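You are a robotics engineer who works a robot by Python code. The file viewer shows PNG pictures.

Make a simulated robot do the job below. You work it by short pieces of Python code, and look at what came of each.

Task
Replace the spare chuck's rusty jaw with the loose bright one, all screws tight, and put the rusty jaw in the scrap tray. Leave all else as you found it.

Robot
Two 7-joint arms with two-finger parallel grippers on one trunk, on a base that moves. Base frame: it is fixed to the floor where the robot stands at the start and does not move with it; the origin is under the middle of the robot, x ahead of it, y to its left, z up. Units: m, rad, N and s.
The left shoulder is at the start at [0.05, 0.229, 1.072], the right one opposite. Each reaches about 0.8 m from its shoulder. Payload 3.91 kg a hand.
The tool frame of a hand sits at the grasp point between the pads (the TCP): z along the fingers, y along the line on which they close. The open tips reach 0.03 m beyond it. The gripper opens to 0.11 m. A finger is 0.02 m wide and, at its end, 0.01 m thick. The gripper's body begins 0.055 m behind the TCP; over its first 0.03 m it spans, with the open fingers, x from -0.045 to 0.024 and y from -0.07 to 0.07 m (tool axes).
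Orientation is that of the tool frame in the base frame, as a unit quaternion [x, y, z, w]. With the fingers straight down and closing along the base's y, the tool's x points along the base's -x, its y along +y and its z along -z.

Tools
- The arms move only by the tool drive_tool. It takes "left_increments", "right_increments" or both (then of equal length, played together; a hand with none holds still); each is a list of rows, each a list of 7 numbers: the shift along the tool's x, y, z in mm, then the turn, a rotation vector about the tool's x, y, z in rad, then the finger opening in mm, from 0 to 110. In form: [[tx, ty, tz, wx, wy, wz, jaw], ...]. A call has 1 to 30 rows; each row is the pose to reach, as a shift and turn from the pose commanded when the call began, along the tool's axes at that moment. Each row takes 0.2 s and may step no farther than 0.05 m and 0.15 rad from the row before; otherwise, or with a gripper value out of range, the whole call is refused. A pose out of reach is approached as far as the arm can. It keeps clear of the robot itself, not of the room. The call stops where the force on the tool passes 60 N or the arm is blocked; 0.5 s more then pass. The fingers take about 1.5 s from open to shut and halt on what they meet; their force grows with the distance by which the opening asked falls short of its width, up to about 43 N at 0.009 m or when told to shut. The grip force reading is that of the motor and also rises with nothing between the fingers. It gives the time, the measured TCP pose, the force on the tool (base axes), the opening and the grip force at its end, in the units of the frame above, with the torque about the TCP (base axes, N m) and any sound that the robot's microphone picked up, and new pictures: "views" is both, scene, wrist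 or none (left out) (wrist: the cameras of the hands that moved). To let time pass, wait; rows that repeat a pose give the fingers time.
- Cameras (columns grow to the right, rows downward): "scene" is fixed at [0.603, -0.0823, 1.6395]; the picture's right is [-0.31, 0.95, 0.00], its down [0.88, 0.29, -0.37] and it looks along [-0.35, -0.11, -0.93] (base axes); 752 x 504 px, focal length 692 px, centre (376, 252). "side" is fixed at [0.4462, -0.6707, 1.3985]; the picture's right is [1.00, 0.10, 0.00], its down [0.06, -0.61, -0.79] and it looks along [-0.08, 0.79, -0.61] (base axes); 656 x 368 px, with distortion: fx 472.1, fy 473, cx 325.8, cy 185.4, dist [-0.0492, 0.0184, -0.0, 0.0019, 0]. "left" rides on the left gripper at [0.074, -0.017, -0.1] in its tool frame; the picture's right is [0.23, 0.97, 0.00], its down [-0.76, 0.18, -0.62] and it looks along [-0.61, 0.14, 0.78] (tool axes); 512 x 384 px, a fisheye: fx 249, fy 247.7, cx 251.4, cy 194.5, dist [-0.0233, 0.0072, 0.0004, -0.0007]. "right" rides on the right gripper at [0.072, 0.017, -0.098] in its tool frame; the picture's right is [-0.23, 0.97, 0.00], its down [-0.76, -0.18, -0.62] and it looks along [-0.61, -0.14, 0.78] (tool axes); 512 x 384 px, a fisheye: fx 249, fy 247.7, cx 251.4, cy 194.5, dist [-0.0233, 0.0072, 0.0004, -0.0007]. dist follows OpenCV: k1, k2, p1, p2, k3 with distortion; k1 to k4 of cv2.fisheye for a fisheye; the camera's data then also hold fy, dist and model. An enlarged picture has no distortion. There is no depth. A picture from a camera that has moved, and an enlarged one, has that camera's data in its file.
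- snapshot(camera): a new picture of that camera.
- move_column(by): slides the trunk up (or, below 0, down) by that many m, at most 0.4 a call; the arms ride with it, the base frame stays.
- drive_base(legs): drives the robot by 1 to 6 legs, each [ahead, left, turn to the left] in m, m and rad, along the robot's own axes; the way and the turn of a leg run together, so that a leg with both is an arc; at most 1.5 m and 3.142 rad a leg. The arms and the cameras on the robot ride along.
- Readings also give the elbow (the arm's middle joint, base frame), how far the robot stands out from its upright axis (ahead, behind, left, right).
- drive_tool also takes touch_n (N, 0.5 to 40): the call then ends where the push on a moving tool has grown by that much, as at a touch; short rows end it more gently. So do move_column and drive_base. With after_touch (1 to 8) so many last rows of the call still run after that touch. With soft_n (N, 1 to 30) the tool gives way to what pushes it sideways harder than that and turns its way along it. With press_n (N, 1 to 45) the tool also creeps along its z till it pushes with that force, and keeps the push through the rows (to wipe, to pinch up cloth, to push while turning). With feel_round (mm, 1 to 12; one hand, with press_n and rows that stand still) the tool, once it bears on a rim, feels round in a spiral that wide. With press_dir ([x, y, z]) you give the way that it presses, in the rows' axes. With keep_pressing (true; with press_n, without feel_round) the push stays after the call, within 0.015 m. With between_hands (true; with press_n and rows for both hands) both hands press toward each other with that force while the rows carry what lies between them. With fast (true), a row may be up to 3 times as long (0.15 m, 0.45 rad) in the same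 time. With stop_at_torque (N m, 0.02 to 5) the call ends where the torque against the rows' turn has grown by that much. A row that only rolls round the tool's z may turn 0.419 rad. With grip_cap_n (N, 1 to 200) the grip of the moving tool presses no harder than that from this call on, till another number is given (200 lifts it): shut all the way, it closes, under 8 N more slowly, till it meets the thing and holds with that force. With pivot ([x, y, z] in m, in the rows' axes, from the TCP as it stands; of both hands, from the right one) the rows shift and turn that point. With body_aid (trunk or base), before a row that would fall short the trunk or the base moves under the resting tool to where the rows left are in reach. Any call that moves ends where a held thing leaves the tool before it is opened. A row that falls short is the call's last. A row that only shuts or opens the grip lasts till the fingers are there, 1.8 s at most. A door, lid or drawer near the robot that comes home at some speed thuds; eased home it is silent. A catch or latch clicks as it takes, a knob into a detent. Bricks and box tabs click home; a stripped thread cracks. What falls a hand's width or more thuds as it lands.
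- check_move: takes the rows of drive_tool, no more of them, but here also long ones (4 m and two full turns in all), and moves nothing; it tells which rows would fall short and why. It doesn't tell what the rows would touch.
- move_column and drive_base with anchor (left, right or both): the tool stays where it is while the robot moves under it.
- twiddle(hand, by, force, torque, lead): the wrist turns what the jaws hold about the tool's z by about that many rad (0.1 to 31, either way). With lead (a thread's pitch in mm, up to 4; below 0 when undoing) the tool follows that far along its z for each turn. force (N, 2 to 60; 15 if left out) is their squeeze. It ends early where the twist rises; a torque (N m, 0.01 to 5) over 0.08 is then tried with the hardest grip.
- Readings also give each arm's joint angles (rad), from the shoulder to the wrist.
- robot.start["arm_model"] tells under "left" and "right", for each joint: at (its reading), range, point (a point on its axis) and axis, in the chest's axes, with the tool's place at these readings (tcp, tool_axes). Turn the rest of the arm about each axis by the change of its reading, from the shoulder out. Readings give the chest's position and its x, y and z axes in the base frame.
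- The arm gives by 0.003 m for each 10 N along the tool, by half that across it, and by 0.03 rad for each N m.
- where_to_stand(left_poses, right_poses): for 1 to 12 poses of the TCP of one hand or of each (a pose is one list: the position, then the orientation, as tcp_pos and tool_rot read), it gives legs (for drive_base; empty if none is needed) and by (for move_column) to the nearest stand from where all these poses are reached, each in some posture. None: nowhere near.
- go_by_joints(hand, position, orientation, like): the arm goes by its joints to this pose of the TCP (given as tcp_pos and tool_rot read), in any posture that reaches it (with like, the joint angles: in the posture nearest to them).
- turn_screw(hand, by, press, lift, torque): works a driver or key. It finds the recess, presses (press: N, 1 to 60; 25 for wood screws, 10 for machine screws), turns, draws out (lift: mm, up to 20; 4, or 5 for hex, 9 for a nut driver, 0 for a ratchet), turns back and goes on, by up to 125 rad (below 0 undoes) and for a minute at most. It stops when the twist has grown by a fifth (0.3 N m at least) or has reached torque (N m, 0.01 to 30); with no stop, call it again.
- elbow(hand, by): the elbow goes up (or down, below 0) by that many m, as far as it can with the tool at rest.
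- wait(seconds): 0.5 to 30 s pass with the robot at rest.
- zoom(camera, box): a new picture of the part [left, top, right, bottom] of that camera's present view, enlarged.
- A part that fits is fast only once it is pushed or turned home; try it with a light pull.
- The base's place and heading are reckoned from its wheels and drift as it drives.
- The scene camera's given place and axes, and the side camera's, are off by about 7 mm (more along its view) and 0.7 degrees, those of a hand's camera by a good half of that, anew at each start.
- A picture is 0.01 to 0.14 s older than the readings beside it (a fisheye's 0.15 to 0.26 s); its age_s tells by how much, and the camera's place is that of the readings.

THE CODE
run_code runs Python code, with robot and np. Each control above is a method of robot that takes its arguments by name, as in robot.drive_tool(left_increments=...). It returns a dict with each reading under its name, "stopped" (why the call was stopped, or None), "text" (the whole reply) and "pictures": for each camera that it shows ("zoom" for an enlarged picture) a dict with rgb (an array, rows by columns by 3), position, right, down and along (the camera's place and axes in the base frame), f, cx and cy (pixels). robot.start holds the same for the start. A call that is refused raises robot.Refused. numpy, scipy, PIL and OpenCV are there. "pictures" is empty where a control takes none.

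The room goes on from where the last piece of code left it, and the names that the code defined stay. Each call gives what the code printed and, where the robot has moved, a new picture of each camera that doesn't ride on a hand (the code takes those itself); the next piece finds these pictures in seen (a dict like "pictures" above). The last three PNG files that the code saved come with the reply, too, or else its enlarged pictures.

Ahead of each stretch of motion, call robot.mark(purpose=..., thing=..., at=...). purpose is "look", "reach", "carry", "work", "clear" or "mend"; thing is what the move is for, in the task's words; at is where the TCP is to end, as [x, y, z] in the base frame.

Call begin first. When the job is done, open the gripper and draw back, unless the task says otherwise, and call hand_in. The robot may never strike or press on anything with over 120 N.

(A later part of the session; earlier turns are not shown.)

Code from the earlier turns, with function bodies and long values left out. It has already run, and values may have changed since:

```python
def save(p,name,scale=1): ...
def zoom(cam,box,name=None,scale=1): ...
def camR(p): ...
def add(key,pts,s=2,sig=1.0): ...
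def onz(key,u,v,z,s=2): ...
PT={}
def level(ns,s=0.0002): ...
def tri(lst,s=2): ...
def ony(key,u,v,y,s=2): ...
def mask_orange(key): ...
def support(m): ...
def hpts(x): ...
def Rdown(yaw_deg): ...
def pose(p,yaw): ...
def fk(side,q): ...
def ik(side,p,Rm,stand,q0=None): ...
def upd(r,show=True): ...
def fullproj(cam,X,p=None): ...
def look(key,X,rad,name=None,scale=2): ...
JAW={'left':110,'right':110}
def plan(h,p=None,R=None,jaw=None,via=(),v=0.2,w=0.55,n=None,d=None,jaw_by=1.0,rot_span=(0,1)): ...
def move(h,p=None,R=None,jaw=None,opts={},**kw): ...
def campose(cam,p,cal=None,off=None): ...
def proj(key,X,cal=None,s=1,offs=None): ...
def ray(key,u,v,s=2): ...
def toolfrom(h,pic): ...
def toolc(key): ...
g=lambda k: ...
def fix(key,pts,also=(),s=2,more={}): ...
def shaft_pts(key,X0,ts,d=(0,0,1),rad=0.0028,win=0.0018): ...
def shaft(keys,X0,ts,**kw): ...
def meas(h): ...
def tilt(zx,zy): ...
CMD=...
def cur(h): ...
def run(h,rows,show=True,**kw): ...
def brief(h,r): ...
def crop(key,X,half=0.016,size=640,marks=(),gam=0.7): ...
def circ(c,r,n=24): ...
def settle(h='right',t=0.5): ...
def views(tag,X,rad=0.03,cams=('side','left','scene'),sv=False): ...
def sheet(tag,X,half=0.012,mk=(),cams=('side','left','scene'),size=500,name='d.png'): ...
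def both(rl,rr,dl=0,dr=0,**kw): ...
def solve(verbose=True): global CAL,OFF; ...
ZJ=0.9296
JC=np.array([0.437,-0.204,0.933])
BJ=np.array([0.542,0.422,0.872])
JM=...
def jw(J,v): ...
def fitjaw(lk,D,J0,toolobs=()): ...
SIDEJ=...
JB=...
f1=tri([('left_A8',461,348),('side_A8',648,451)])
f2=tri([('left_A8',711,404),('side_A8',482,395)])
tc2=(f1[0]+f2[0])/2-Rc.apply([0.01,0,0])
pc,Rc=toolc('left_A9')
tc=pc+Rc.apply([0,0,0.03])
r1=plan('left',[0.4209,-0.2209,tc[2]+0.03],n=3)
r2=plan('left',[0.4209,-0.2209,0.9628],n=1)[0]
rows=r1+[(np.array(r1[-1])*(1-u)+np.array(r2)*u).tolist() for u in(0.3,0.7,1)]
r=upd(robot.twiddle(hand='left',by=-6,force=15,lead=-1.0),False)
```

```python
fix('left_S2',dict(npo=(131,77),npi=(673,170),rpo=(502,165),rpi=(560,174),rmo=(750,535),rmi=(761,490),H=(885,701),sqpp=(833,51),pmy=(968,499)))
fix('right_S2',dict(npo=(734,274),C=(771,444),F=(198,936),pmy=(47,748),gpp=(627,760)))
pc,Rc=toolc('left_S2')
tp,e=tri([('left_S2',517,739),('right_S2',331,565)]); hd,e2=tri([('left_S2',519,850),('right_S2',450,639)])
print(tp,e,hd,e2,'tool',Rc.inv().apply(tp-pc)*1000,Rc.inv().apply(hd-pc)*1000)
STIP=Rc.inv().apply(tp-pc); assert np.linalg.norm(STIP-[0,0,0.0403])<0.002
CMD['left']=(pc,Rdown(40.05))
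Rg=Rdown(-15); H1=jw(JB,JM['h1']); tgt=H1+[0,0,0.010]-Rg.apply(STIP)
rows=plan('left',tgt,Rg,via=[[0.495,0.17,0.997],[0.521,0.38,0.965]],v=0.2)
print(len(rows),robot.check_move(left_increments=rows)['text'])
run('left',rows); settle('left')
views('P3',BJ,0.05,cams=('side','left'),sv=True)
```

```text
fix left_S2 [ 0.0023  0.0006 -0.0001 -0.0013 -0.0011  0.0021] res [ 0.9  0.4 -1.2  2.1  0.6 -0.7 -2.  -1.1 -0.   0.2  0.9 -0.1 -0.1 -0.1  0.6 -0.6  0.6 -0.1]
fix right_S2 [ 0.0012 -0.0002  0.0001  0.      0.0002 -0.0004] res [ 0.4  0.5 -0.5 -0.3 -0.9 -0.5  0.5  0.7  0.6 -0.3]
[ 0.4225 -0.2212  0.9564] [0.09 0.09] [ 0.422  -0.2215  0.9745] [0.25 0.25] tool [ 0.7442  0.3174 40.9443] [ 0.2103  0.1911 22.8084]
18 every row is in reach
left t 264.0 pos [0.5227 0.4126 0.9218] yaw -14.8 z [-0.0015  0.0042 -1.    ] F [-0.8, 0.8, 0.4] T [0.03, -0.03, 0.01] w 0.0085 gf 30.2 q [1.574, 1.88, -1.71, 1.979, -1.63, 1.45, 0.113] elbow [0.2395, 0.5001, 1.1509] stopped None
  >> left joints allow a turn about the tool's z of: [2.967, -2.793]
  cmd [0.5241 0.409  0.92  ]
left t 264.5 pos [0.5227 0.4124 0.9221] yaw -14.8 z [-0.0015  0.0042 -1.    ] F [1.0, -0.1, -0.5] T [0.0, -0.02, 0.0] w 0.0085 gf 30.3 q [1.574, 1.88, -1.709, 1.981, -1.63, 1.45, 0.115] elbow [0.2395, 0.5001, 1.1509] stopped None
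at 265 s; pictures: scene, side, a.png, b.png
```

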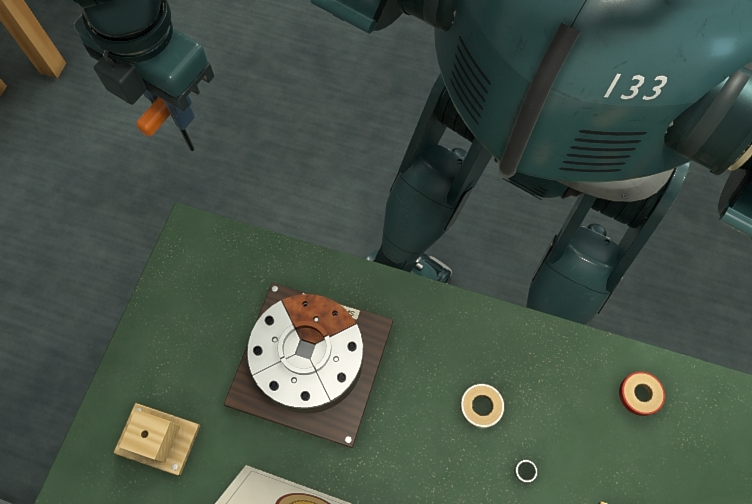

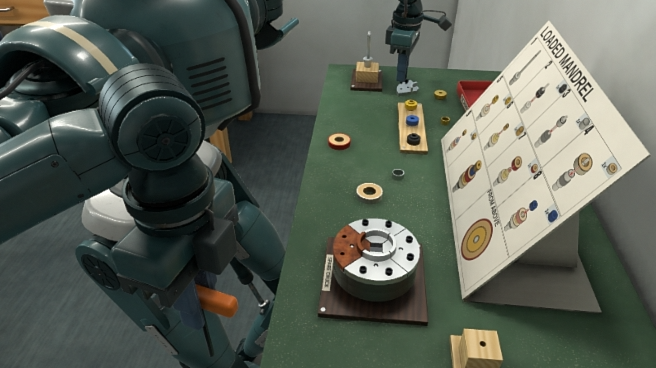

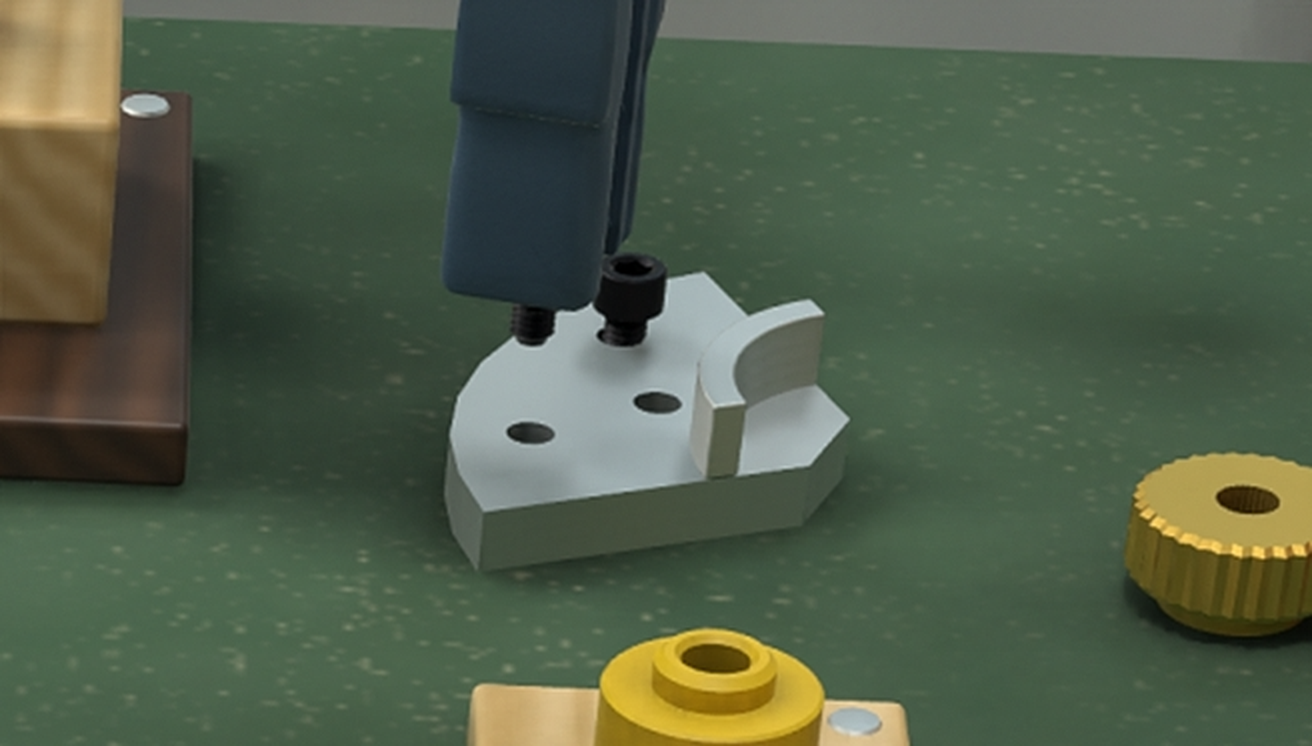

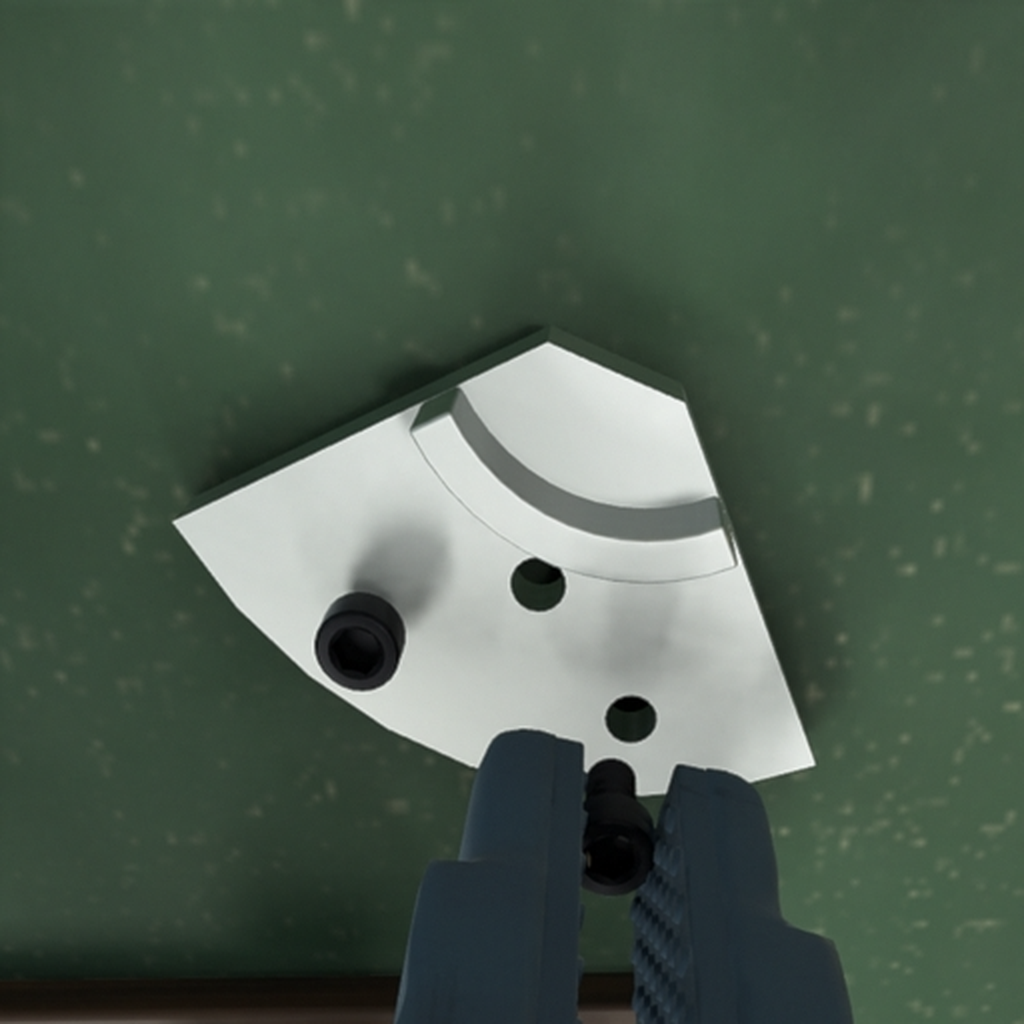

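```python
JB2=fitjaw('left_P3',{'side_P3':SIDEJ,'left_P3':dict(h1=(631,719),hp=(538,584),om=(816,765),op=(172,521),im=(686,403),ip=(548,342))},JB,[('side_P3',STIP,(532,338))])
pc,Rc=toolc('left_P3'); tp=pc+Rc.apply(STIP); H1=jw(JB2,JM['h1']); d=H1-tp; print(tp,H1,d*1000,proj('left_P3',tp,s=2))
assert np.linalg.norm(proj('left_P3',tp,s=2)-[611,778])<5
CMD['left']=(pc,tilt(-0.001,0.003)*Rdown(-14.8))
robot.mark(purpose='carry',thing="right screw",at=(pc+d+[0,0,-0.007]).tolist())
r=move('left',pc+d+[0,0,-0.007],via=[pc+d+[0,0,0.005]],v=0.013,opts=dict(touch_n=3))
views('P4',BJ,0.05,cams=('side','left'),sv=True)
```

```text
J [0.5735 0.4064 0.8689] -23.164222945744637 off [ 0.0002 -0.0019 -0.0011 -0.     -0.      0.0017] res [ 0.1  0.4  0.2  0.4 -0.2  0.5  0.2 -0.5 -0.4  0.6  0.6  1.4 -0.2  0.5 -0.1 -2.7  0.3  0.5  0.1  0.6  0.1  0.1 -0.3  0.2 -0.1 -0.5 -0.2 -0.4 -0.1
 -0.5]
[0.5237 0.4112 0.8821] [0.5248 0.4088 0.8689] [  1.0742  -2.3816 -13.2098] [612.942  778.2314]
left t 266.3 pos [0.5228 0.4075 0.9107] yaw -14.8 z [-0.0015  0.0042 -1.    ] F [0.1, -1.0, 0.9] T [0.0, 0.0, 0.02] w 0.0085 gf 30.4 q [1.55, 1.868, -1.733, 1.984, -1.644, 1.403, 0.134] elbow [0.2419, 0.502, 1.1506] stopped stopped in row 7 (left hand): the force on the tool changed by as much as was asked; the commanded pose now lies on the row's line, as far along as the tool got
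  >> left joints allow a turn about the tool's z of: [3.142, -2.793] | stopped in row 7 (left hand): the force on the tool changed by as much as was asked; the commanded pose now lies on the row's line, as far along as the tool got
  cmd [0.5228 0.4075 0.9107]
at 266 s; pictures: scene, side, a.png, b.png
```

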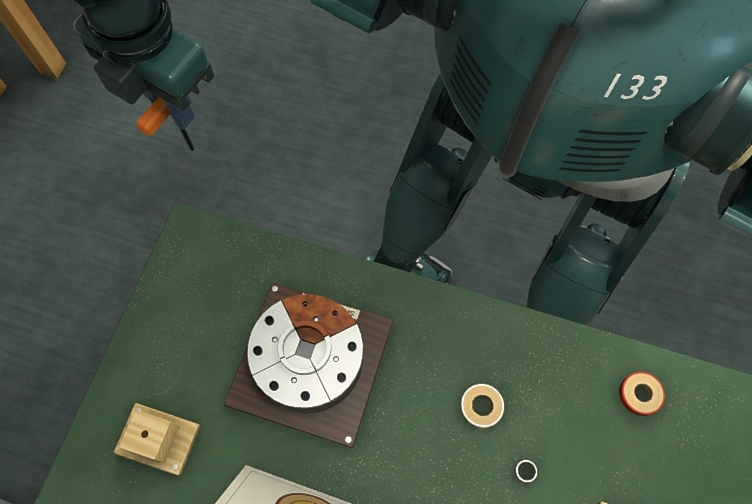

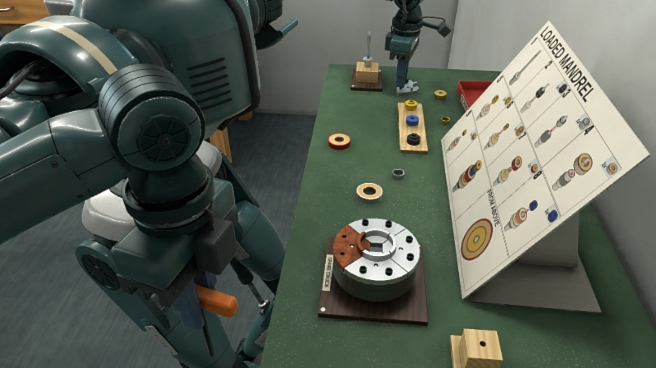

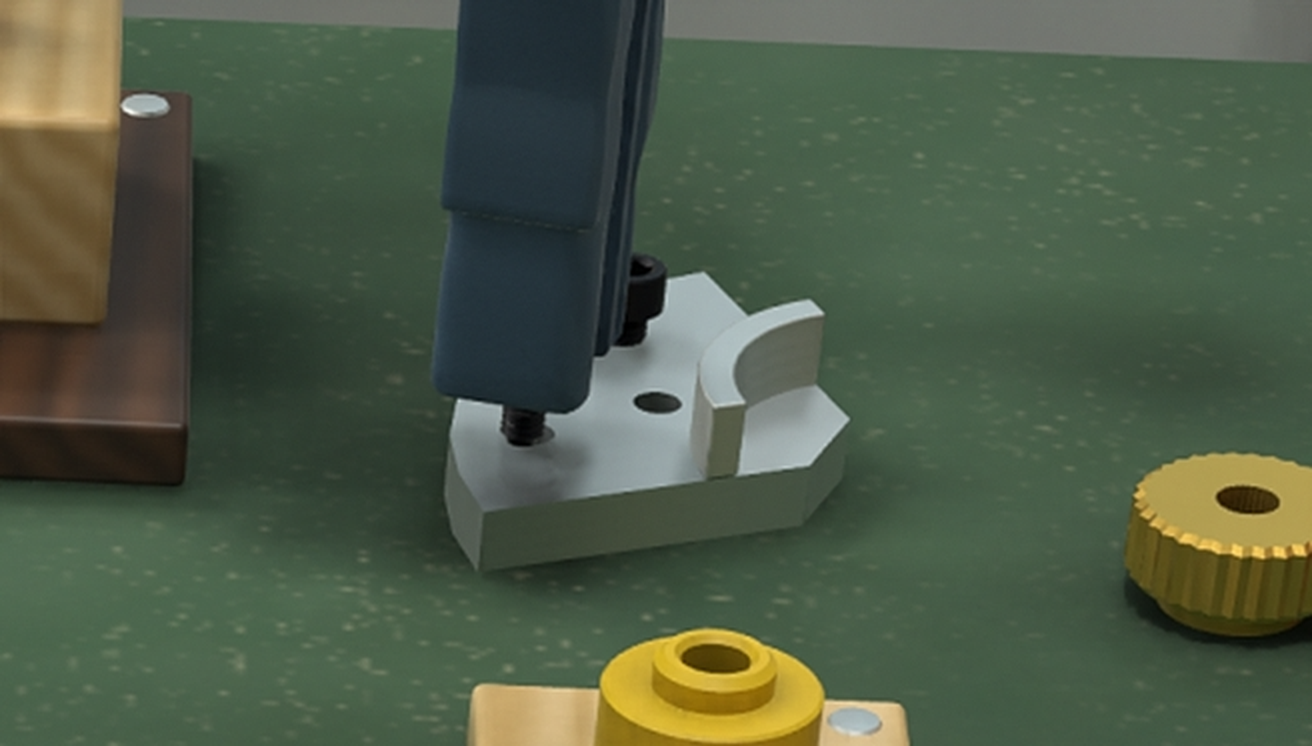

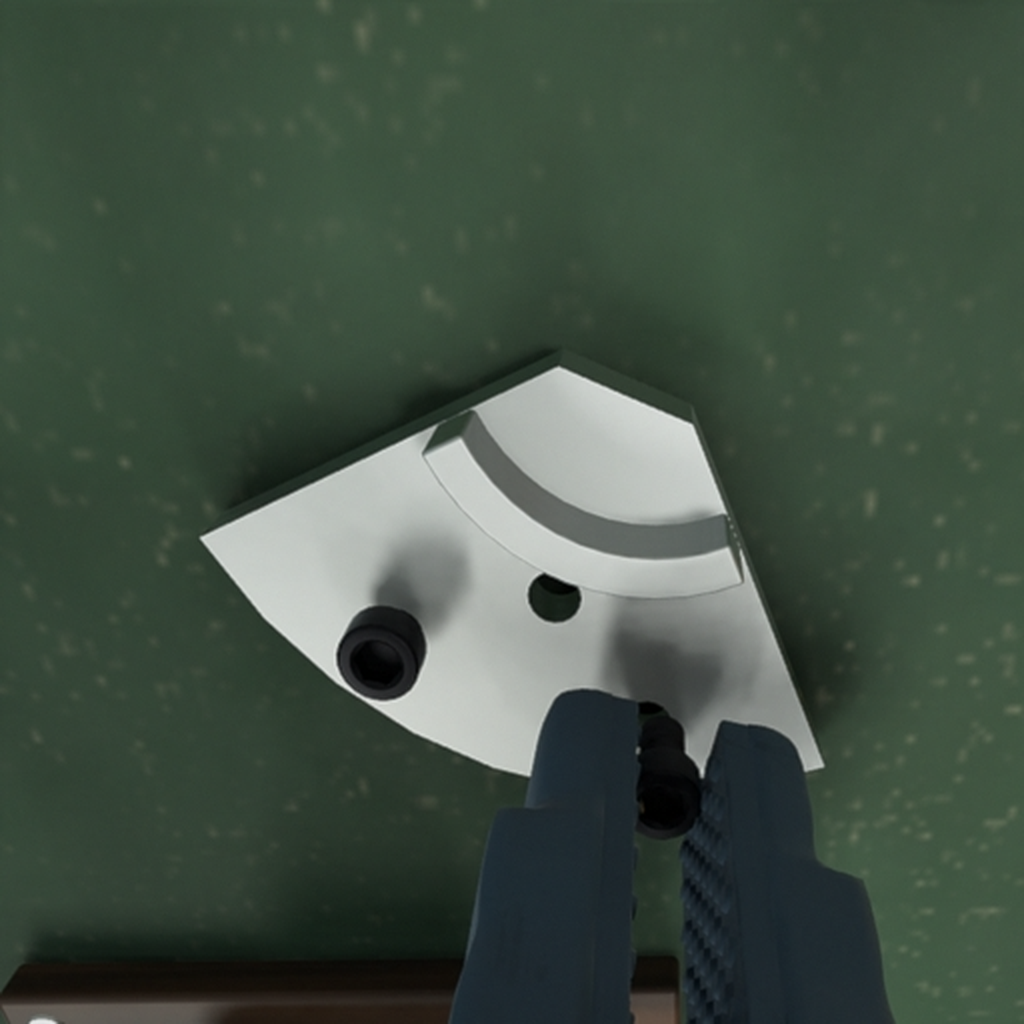

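```python
JB3=fitjaw('left_P4',{'side_P4':SIDEJ,'left_P4':dict(hp=(554,597),om=(825,767),op=(199,539),im=(693,423),ip=(560,365))},JB,[('side_P4',STIP,(523,438))])
pc,Rc=toolc('left_P4'); tp=pc+Rc.apply(STIP); H1=jw(JB3,JM['h1']); d=H1-tp; print(tp,H1,d*1000,proj('left_P4',tp,s=2))
sheet('P4',H1+[0,0,.002],0.014,[(circ(tp,0.0028,16),(0,255,0)),(circ(H1,0.0033),(255,0,0))],cams=('left','side'),size=700)
```

```text
J [0.5735 0.4064 0.869 ] -23.09575321944659 off [ 0.0014 -0.0019 -0.0002 -0.0005 -0.0006  0.0005] res [ 0.1  0.3  0.   0.4 -0.3  0.5  0.3 -0.5 -0.6  0.5  0.6  1.3 -0.3  0.4 -0.  -2.7  0.4  0.4  0.6 -0.2 -0.3 -0.5  0.5  0.1 -0.9  0.   0.3 -0.2]
[0.5237 0.4067 0.8694] [0.5247 0.4088 0.869 ] [ 1.0678  2.098  -0.4016] [663.8023 733.0282]
at 266 s; pictures: d.png
```

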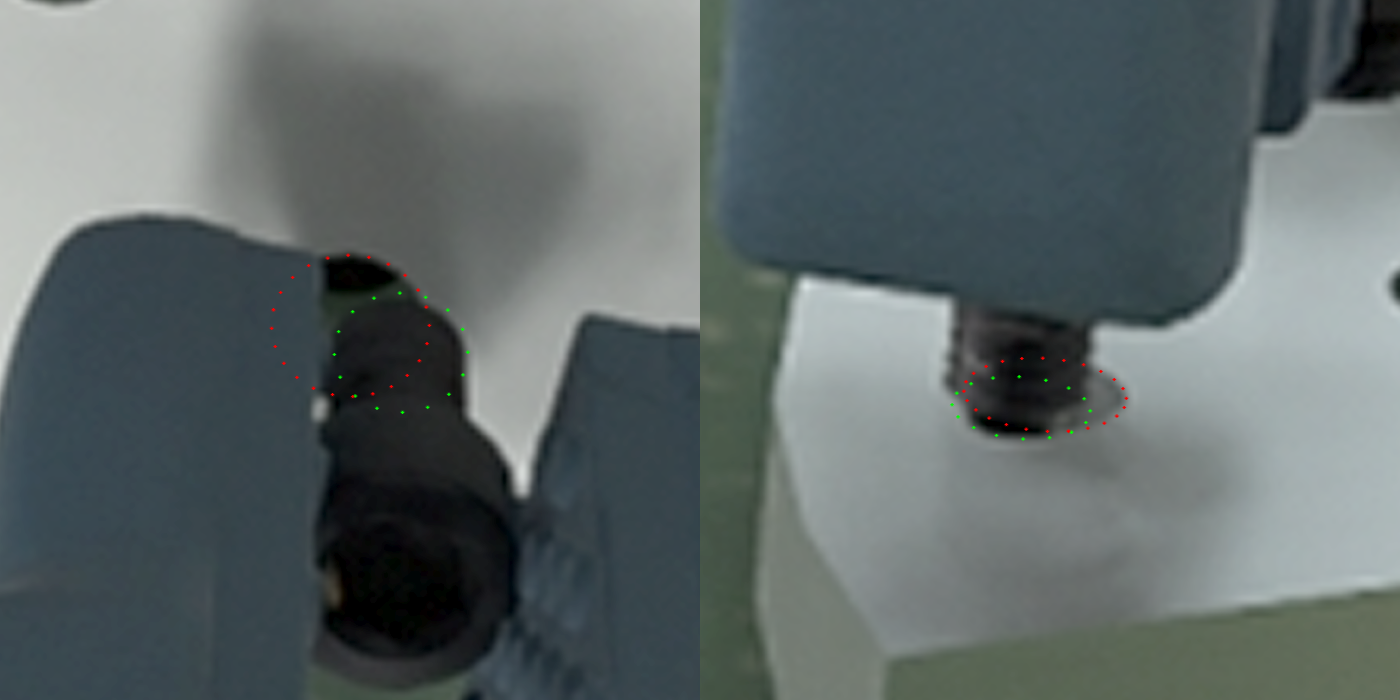

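```python
CMD['left']=(pc,tilt(-0.001,0.003)*Rdown(-14.8))
robot.mark(purpose='mend',thing="right screw",at=(pc+d+[0,0,-0.007]).tolist())
move('left',d=(d[0],d[1]-0.0001,0.001),via=[pc+[0.0003,0.0006,0.001]],n=2); settle('left')
views('P5',BJ,0.05,cams=('side','left'),sv=True)
```

```text
left t 266.9 pos [0.5235 0.4089 0.9101] yaw -14.8 z [-0.0015  0.0042 -1.    ] F [-0.2, 0.8, -0.1] T [0.01, -0.01, -0.01] w 0.0085 gf 30.7 q [1.55, 1.868, -1.733, 1.979, -1.642, 1.403, 0.129] elbow [0.2419, 0.502, 1.1506] stopped None
  >> left joints allow a turn about the tool's z of: [3.142, -2.793]
  cmd [0.524  0.4089 0.9113]
left t 267.4 pos [0.5235 0.4088 0.9102] yaw -14.8 z [-0.0015  0.0042 -1.    ] F [-0.4, -0.4, -1.0] T [-0.02, 0.01, 0.04] w 0.0085 gf 30.5 q [1.55, 1.868, -1.733, 1.979, -1.642, 1.403, 0.129] elbow [0.2419, 0.502, 1.1506] stopped None
at 267 s; pictures: scene, side, a.png, b.png
```

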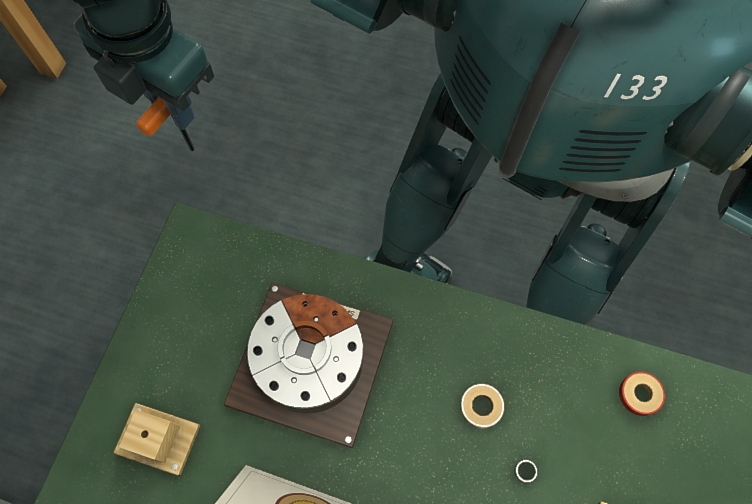

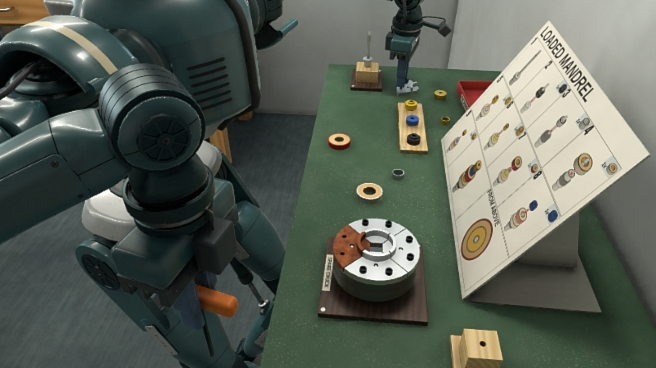

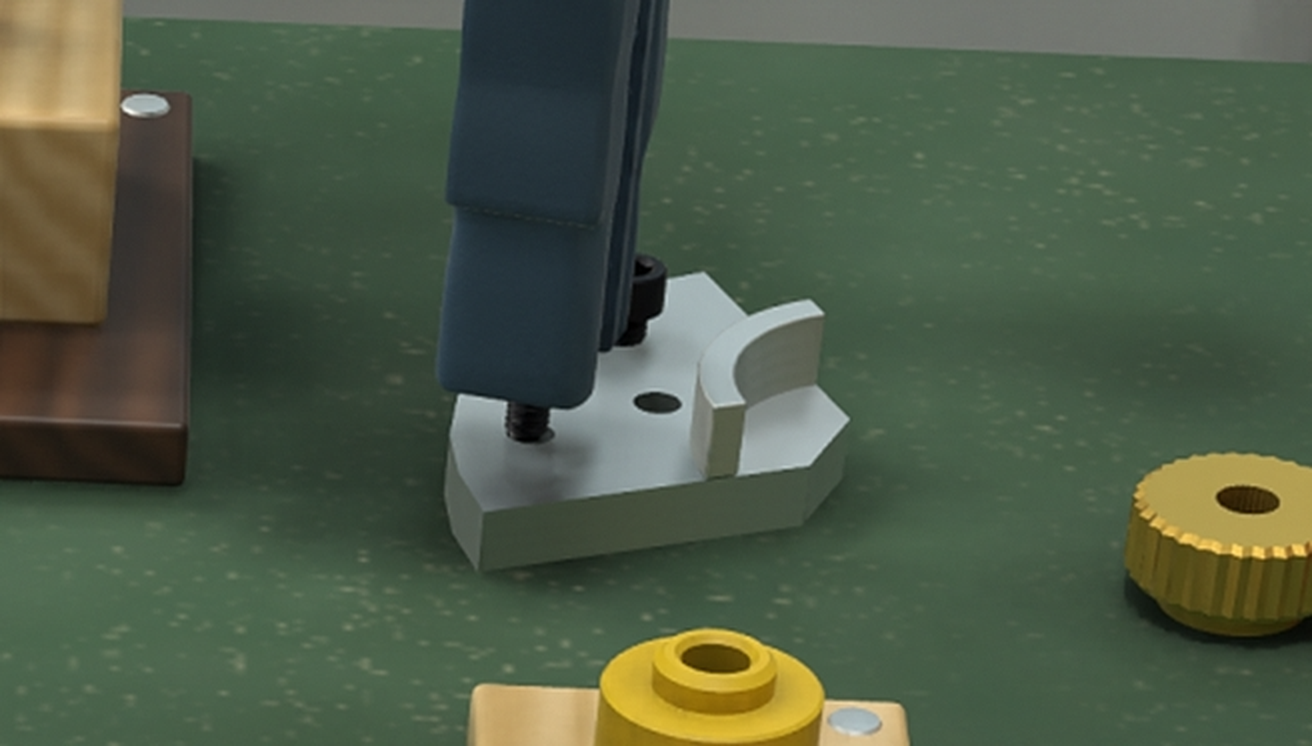

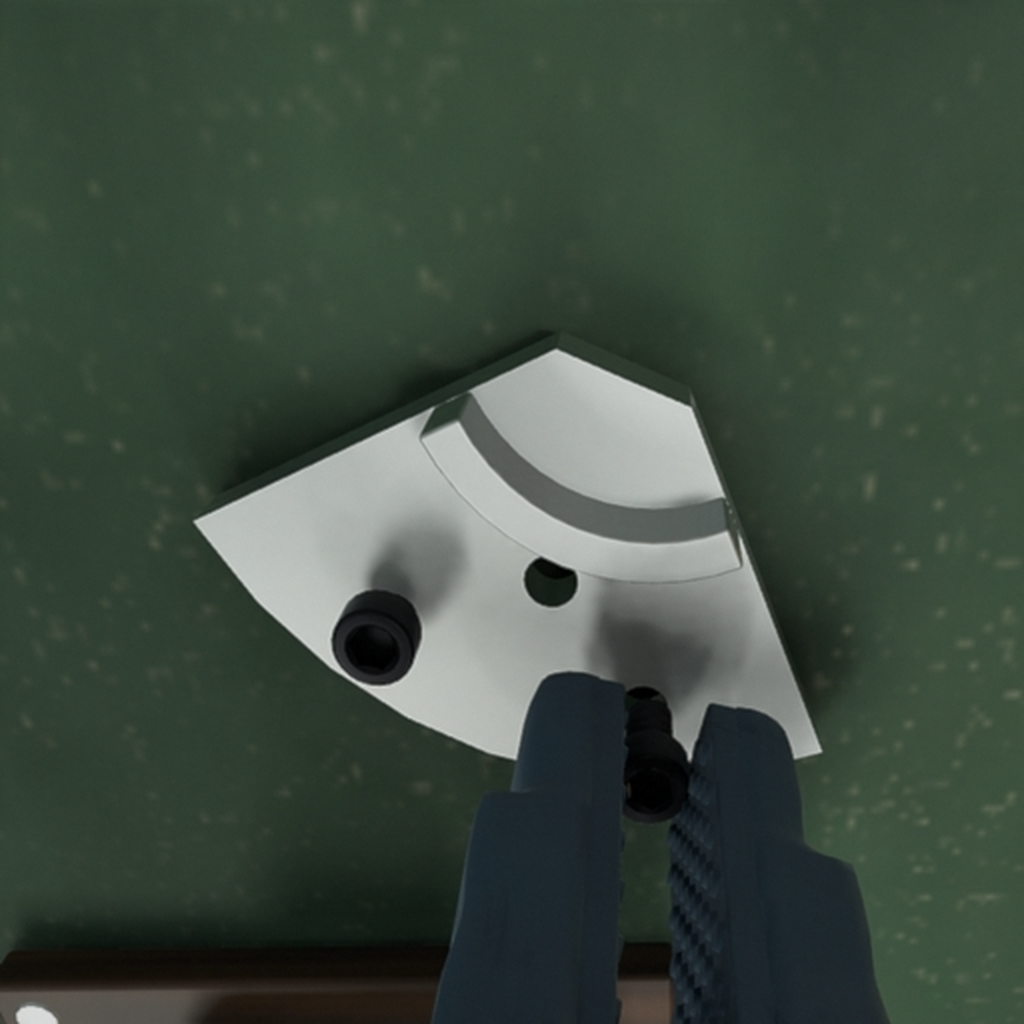

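```python
JB4=fitjaw('left_P5',{'side_P5':SIDEJ,'left_P5':dict(hp=(551,581),om=(823,752),op=(193,522),im=(692,407),ip=(557,348))},JB,[('side_P5',STIP,(528,434))])
pc,Rc=toolc('left_P5'); tp=pc+Rc.apply(STIP); H1=jw(JB4,JM['h1']); d=H1-tp; print(tp,H1,d*1000,proj('left_P5',tp,s=2))
p=cur('left')[0]; dl=np.array([d[0]*0.7+0.0001,d[1]*0.6,0])
robot.mark(purpose='carry',thing="right screw",at=(p+dl+[0,0,-0.008]).tolist())
r=move('left',p+dl+[0,0,-0.0082],via=[p+dl+[0,0,-0.0008]],v=0.009,opts=dict(touch_n=4))
views('P6',BJ,0.05,cams=('side','left'),sv=True)
```

```text
J [0.5736 0.4066 0.8688] -23.08803003570419 off [ 0.0004 -0.0016 -0.0002 -0.0003 -0.0004  0.0008] res [ 0.2  0.4  0.1  0.4 -0.2  0.5  0.4 -0.4 -0.5  0.6  0.7  1.3 -0.2  0.4  0.1 -2.6  0.1  0.6  0.2  0.2 -0.2 -0.1  0.2 -0.1 -0.4  0.1 -0.6 -0.6]
[0.5241 0.408  0.8694] [0.5248 0.409  0.8688] [ 0.6483  0.9125 -0.5634] [651.0503 716.3061]
left t 268.7 pos [0.5245 0.4114 0.9019] yaw -14.8 z [-0.0015  0.0042 -1.    ] F [-0.9, -0.5, 0.4] T [0.01, 0.01, 0.0] w 0.0085 gf 30.1 q [1.538, 1.859, -1.749, 1.967, -1.648, 1.375, 0.127] elbow [0.2452, 0.5048, 1.1534] stopped None
  >> left joints allow a turn about the tool's z of: [3.142, -2.793]
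  cmd [0.5246 0.4095 0.9031]
at 269 s; pictures: scene, side, a.png, b.png
```

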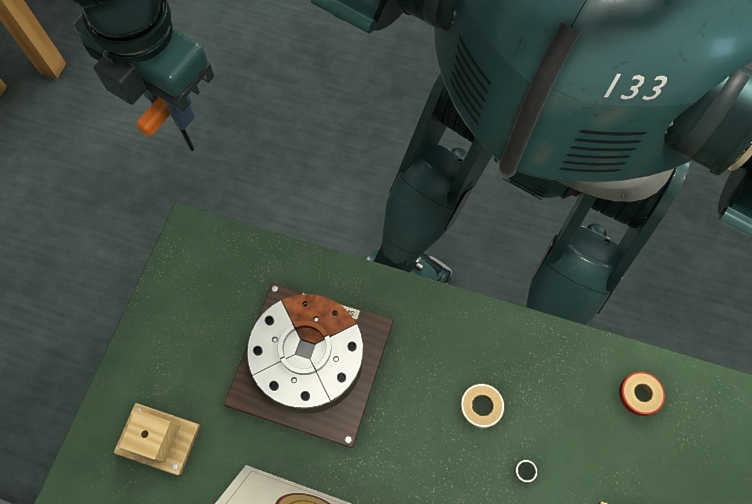

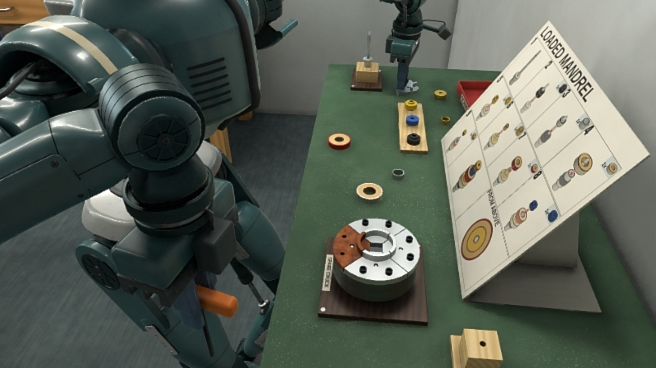

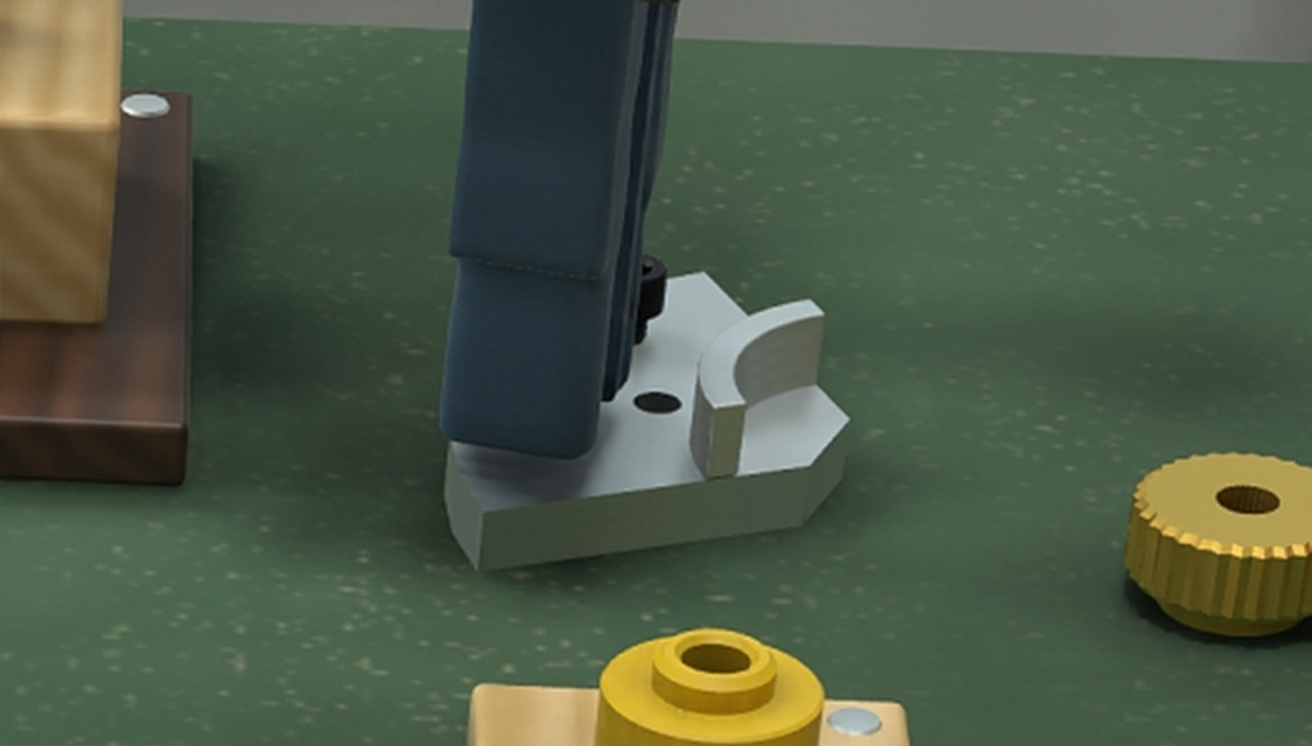

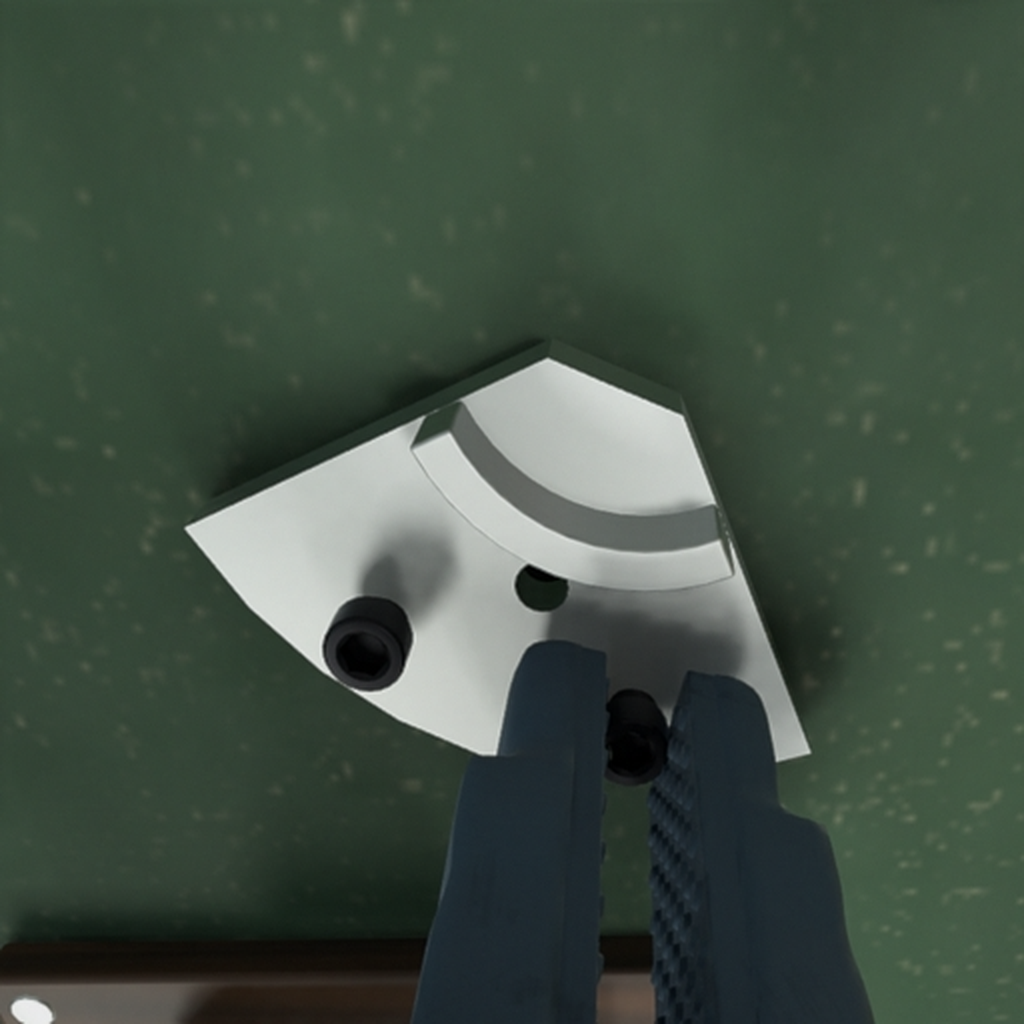

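```python
p=cur('left')[0]
robot.mark(purpose='clear',thing="right screw",at=(p+[0,0,0.025]).tolist())
run('left',[[0,0,0,0,0,0,18]],grip_cap_n=200)
tgt=np.array([0.4433,-0.204,0.978])
rows=plan('left',tgt,Rdown(-90),via=[p+[0,0,0.025],[0.521,0.37,0.965],[0.497,0.18,0.997],[0.446,-0.178,0.997]],v=0.18,rot_span=(0.15,0.95))
print(len(rows),np.array(rows)[:3].round(1),robot.check_move(left_increments=rows)['text'])
robot.mark(purpose='reach',thing="rusty jaw",at=[0.4433,-0.204,0.961])
run('left',rows); settle('left')
views('J4',JC,0.045,cams=('side','left'),sv=True); look('side_BJ3',BJ,0.05,'c.png')
```

```text
left t 269.2 pos [0.5239 0.4112 0.9012] yaw -14.8 z [-0.0015  0.0042 -1.    ] F [0.6, -0.2, 0.2] T [-0.03, 0.05, -0.01] w 0.0174 gf 0.1 q [1.538, 1.861, -1.749, 1.97, -1.649, 1.375, 0.129] elbow [0.2435, 0.4999, 1.1508] stopped None
  >> left joints allow a turn about the tool's z of: [3.142, -2.793]
  cmd [0.5246 0.4095 0.9031]
19 [[ -0.   -0.   -7.6  -0.    0.    0.   18. ]
 [ -0.    0.1 -27.3  -0.    0.    0.   18. ]
 [  4.   23.7 -54.2  -0.    0.    0.   18. ]] every row is in reach
left t 273.5 pos [ 0.4407 -0.2061  0.9755] yaw -90.3 z [ 0.      0.0028 -1.    ] F [0.0, 0.0, 0.8] T [0.01, 0.02, -0.01] w 0.0174 gf 0.0 q [1.613, -0.019, -1.574, 1.623, -1.529, 1.567, 0.335] elbow [0.5212, 0.0841, 1.1649] stopped None
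  >> left joints allow a turn about the tool's z of: [3.316, -2.618]
  cmd [ 0.4433 -0.204   0.978 ]
left t 274.0 pos [ 0.4404 -0.2065  0.9754] yaw -90.3 z [ 0.      0.0028 -1.    ] F [-0.6, -0.6, 0.3] T [0.0, 0.02, -0.01] w 0.0174 gf 0.0 q [1.611, -0.021, -1.574, 1.623, -1.529, 1.566, 0.337] elbow [0.5203, 0.0859, 1.1675] stopped None
at 274 s; pictures: scene, side, a.png, b.png, c.png
```

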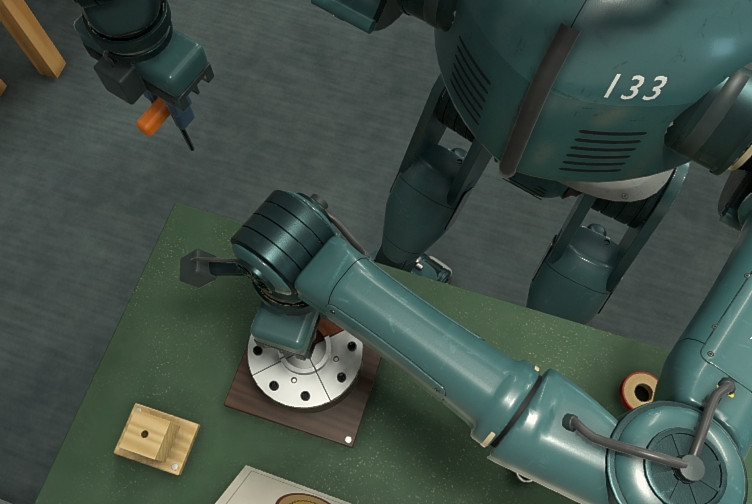

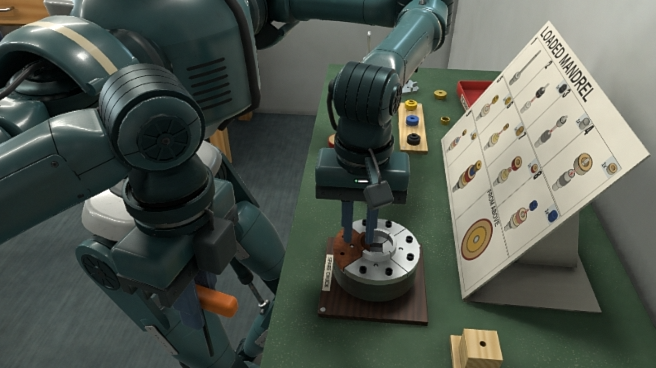

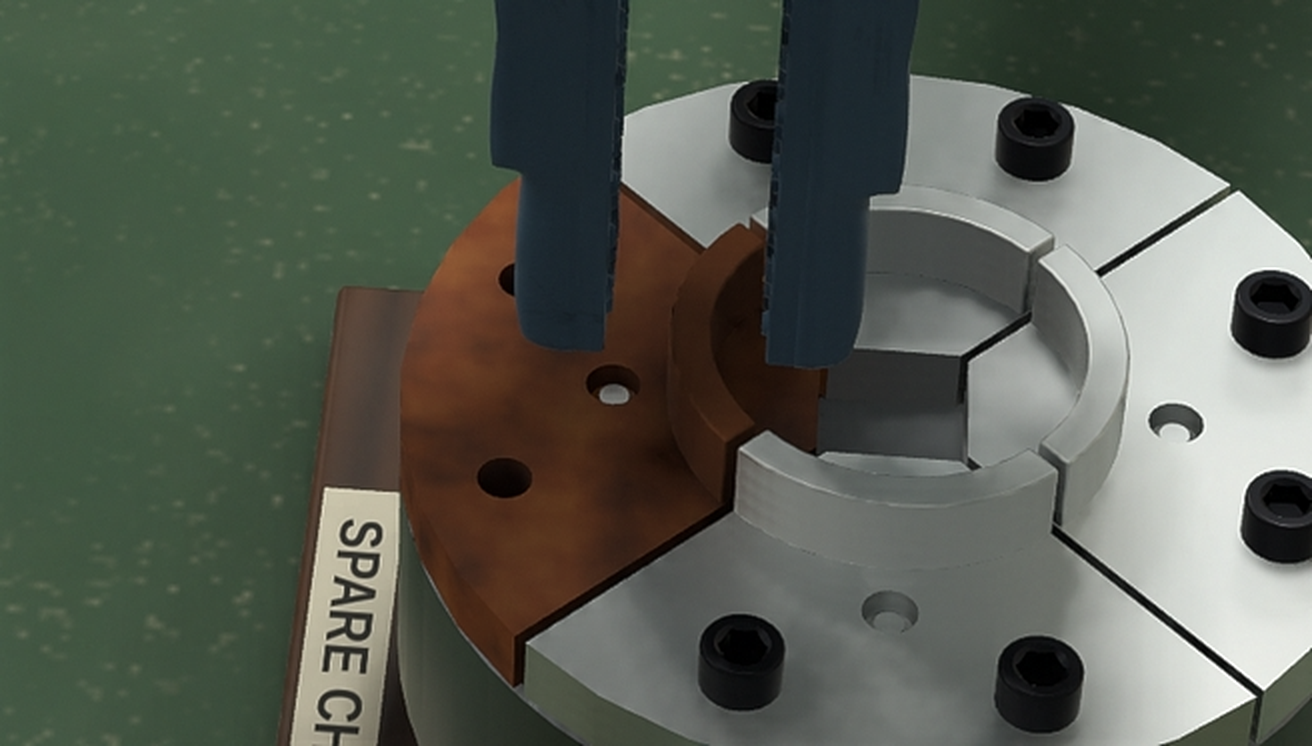

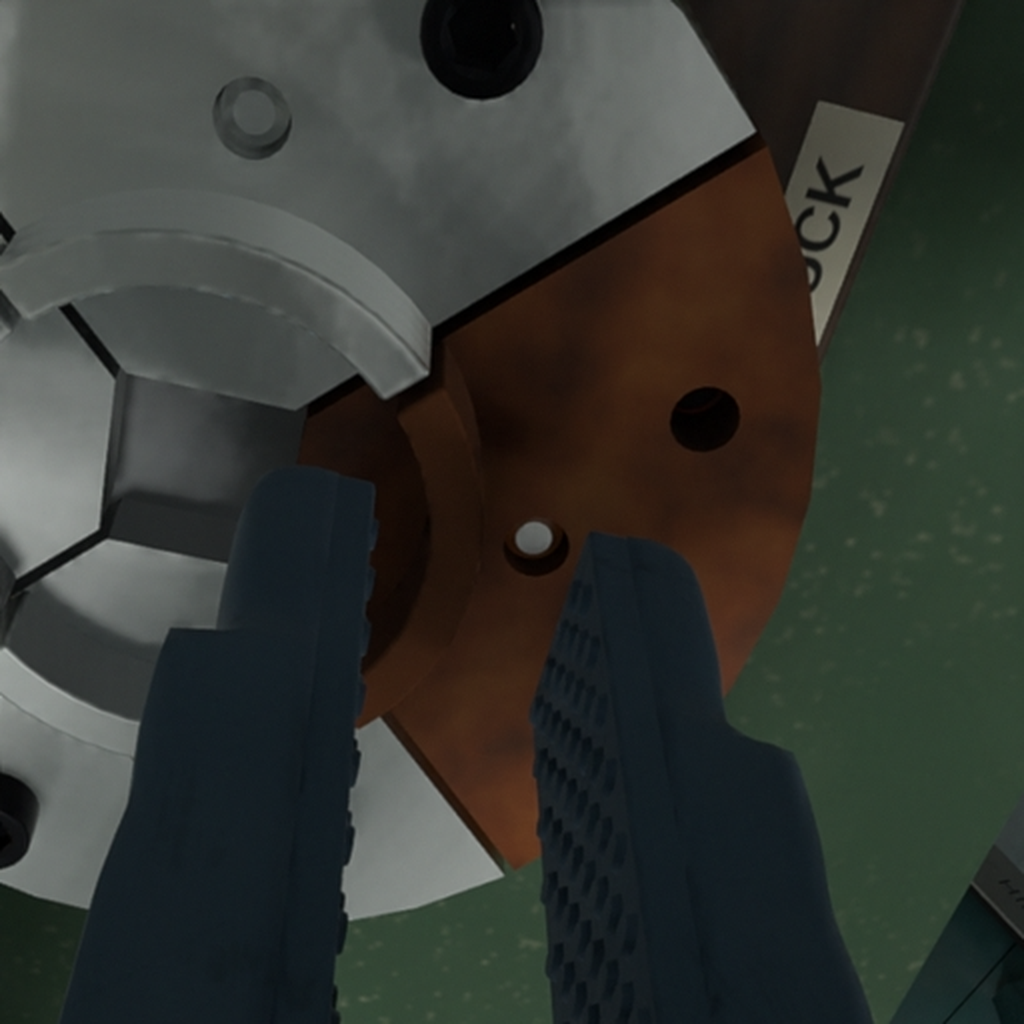

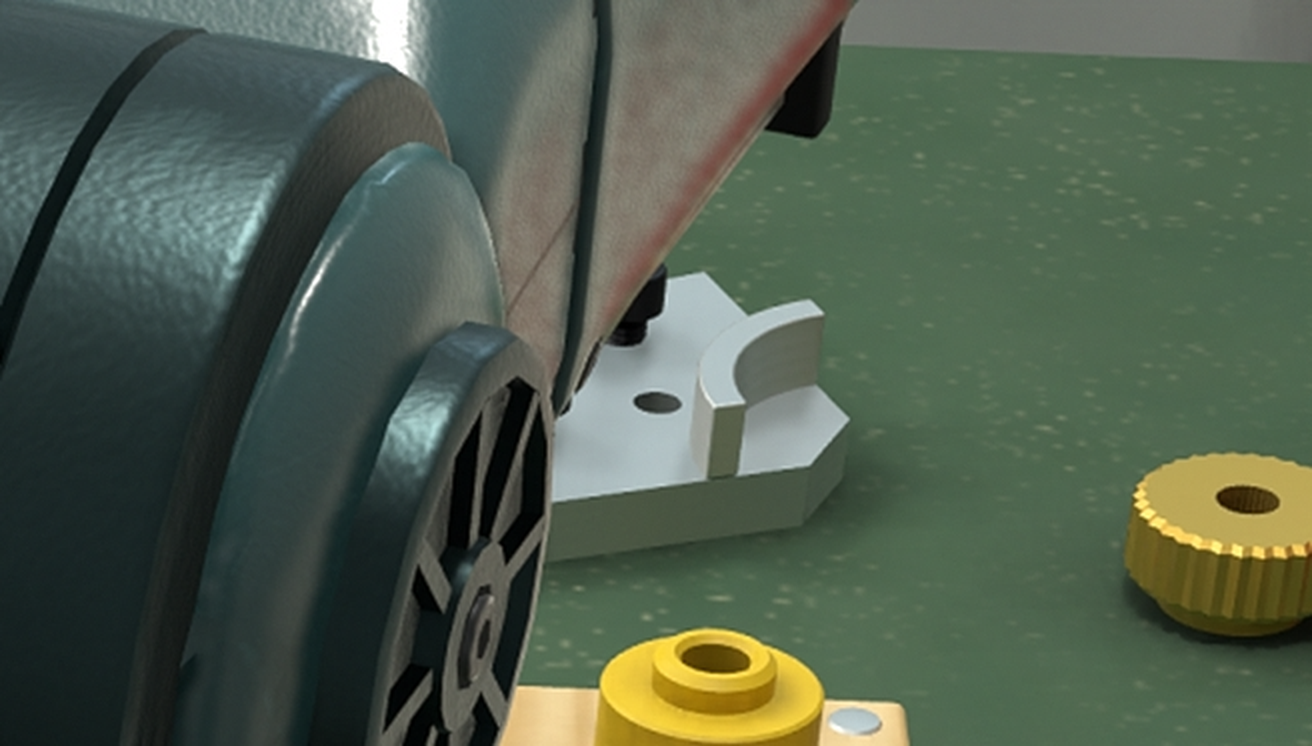

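```python
fix('left_J4',dict(nmo=(757,131),npo=(505,875),rmo=(430,372),rmi=(385,400),pmy=(252,118),H=(480,33),sqpp=(104,535)))
pc,Rc=toolc('left_J4'); tc=pc+Rc.apply([0,0,0.03]); print(tc)
CMD['left']=(tc+[0,0,0.03],tilt(0,0.002)*Rdown(-90.2))
tgt=np.array([0.4431,-0.2042,ZJ+0.0015+0.03])
r=move('left',tgt,Rdown(-90),jaw=14,v=0.03,opts=dict(touch_n=5)); assert not r['stopped']
run('left',[[0,0,0,0,0,0,0]])
robot.mark(purpose='carry',thing="rusty jaw",at=[0.742,0.35,0.903])
r=move('left',d=(0,0,0.034),v=0.025,opts=dict(touch_n=10))
views('J5',JC+[0,0,0.012],0.05,cams=('side','left','right'),sv=True)
```

```text
fix left_J4 [-0.0006 -0.0006 -0.0003 -0.0008 -0.0002  0.0014] res [-0.4 -1.1  0.3 -0.2 -0.8  0.8 -0.6 -0.2 -0.1  0.5  1.4  0.   0.2  0.1]
[ 0.4414 -0.2056  0.9463]
left t 275.1 pos [ 0.4423 -0.2039  0.9598] yaw -89.8 z [-0.0028  0.0028 -1.    ] F [-0.3, 0.4, 0.5] T [0.01, 0.03, -0.04] w 0.0147 gf 0.1 q [1.588, -0.014, -1.599, 1.63, -1.552, 1.545, 0.342] elbow [0.5236, 0.0844, 1.1579] stopped None
  >> left joints allow a turn about the tool's z of: [3.316, -2.618]
  cmd [ 0.4431 -0.2042  0.9611]
left t 275.6 pos [ 0.4417 -0.2035  0.9606] yaw -89.7 z [-0.0028  0.0028 -1.    ] F [2.2, 0.3, 0.1] T [0.03, -0.07, 0.02] w 0.0075 gf 42.9 q [1.59, -0.012, -1.597, 1.63, -1.552, 1.546, 0.342] elbow [0.5236, 0.0844, 1.1579] stopped None
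  >> left joints allow a turn about the tool's z of: [3.316, -2.618]
  cmd [ 0.4431 -0.2042  0.9611]
left t 277.6 pos [ 0.443  -0.2018  0.9958] yaw -89.9 z [-0.0028  0.0028 -1.    ] F [0.2, 0.1, -1.8] T [0.02, -0.02, -0.04] w 0.0074 gf 42.8 q [1.642, -0.007, -1.543, 1.628, -1.494, 1.597, 0.339] elbow [0.5228, 0.087, 1.1748] stopped None
  >> left joints allow a turn about the tool's z of: [3.316, -2.618]
  cmd [ 0.4431 -0.2042  0.9951]
at 278 s; pictures: scene, side, a.png, b.png, c.png
```

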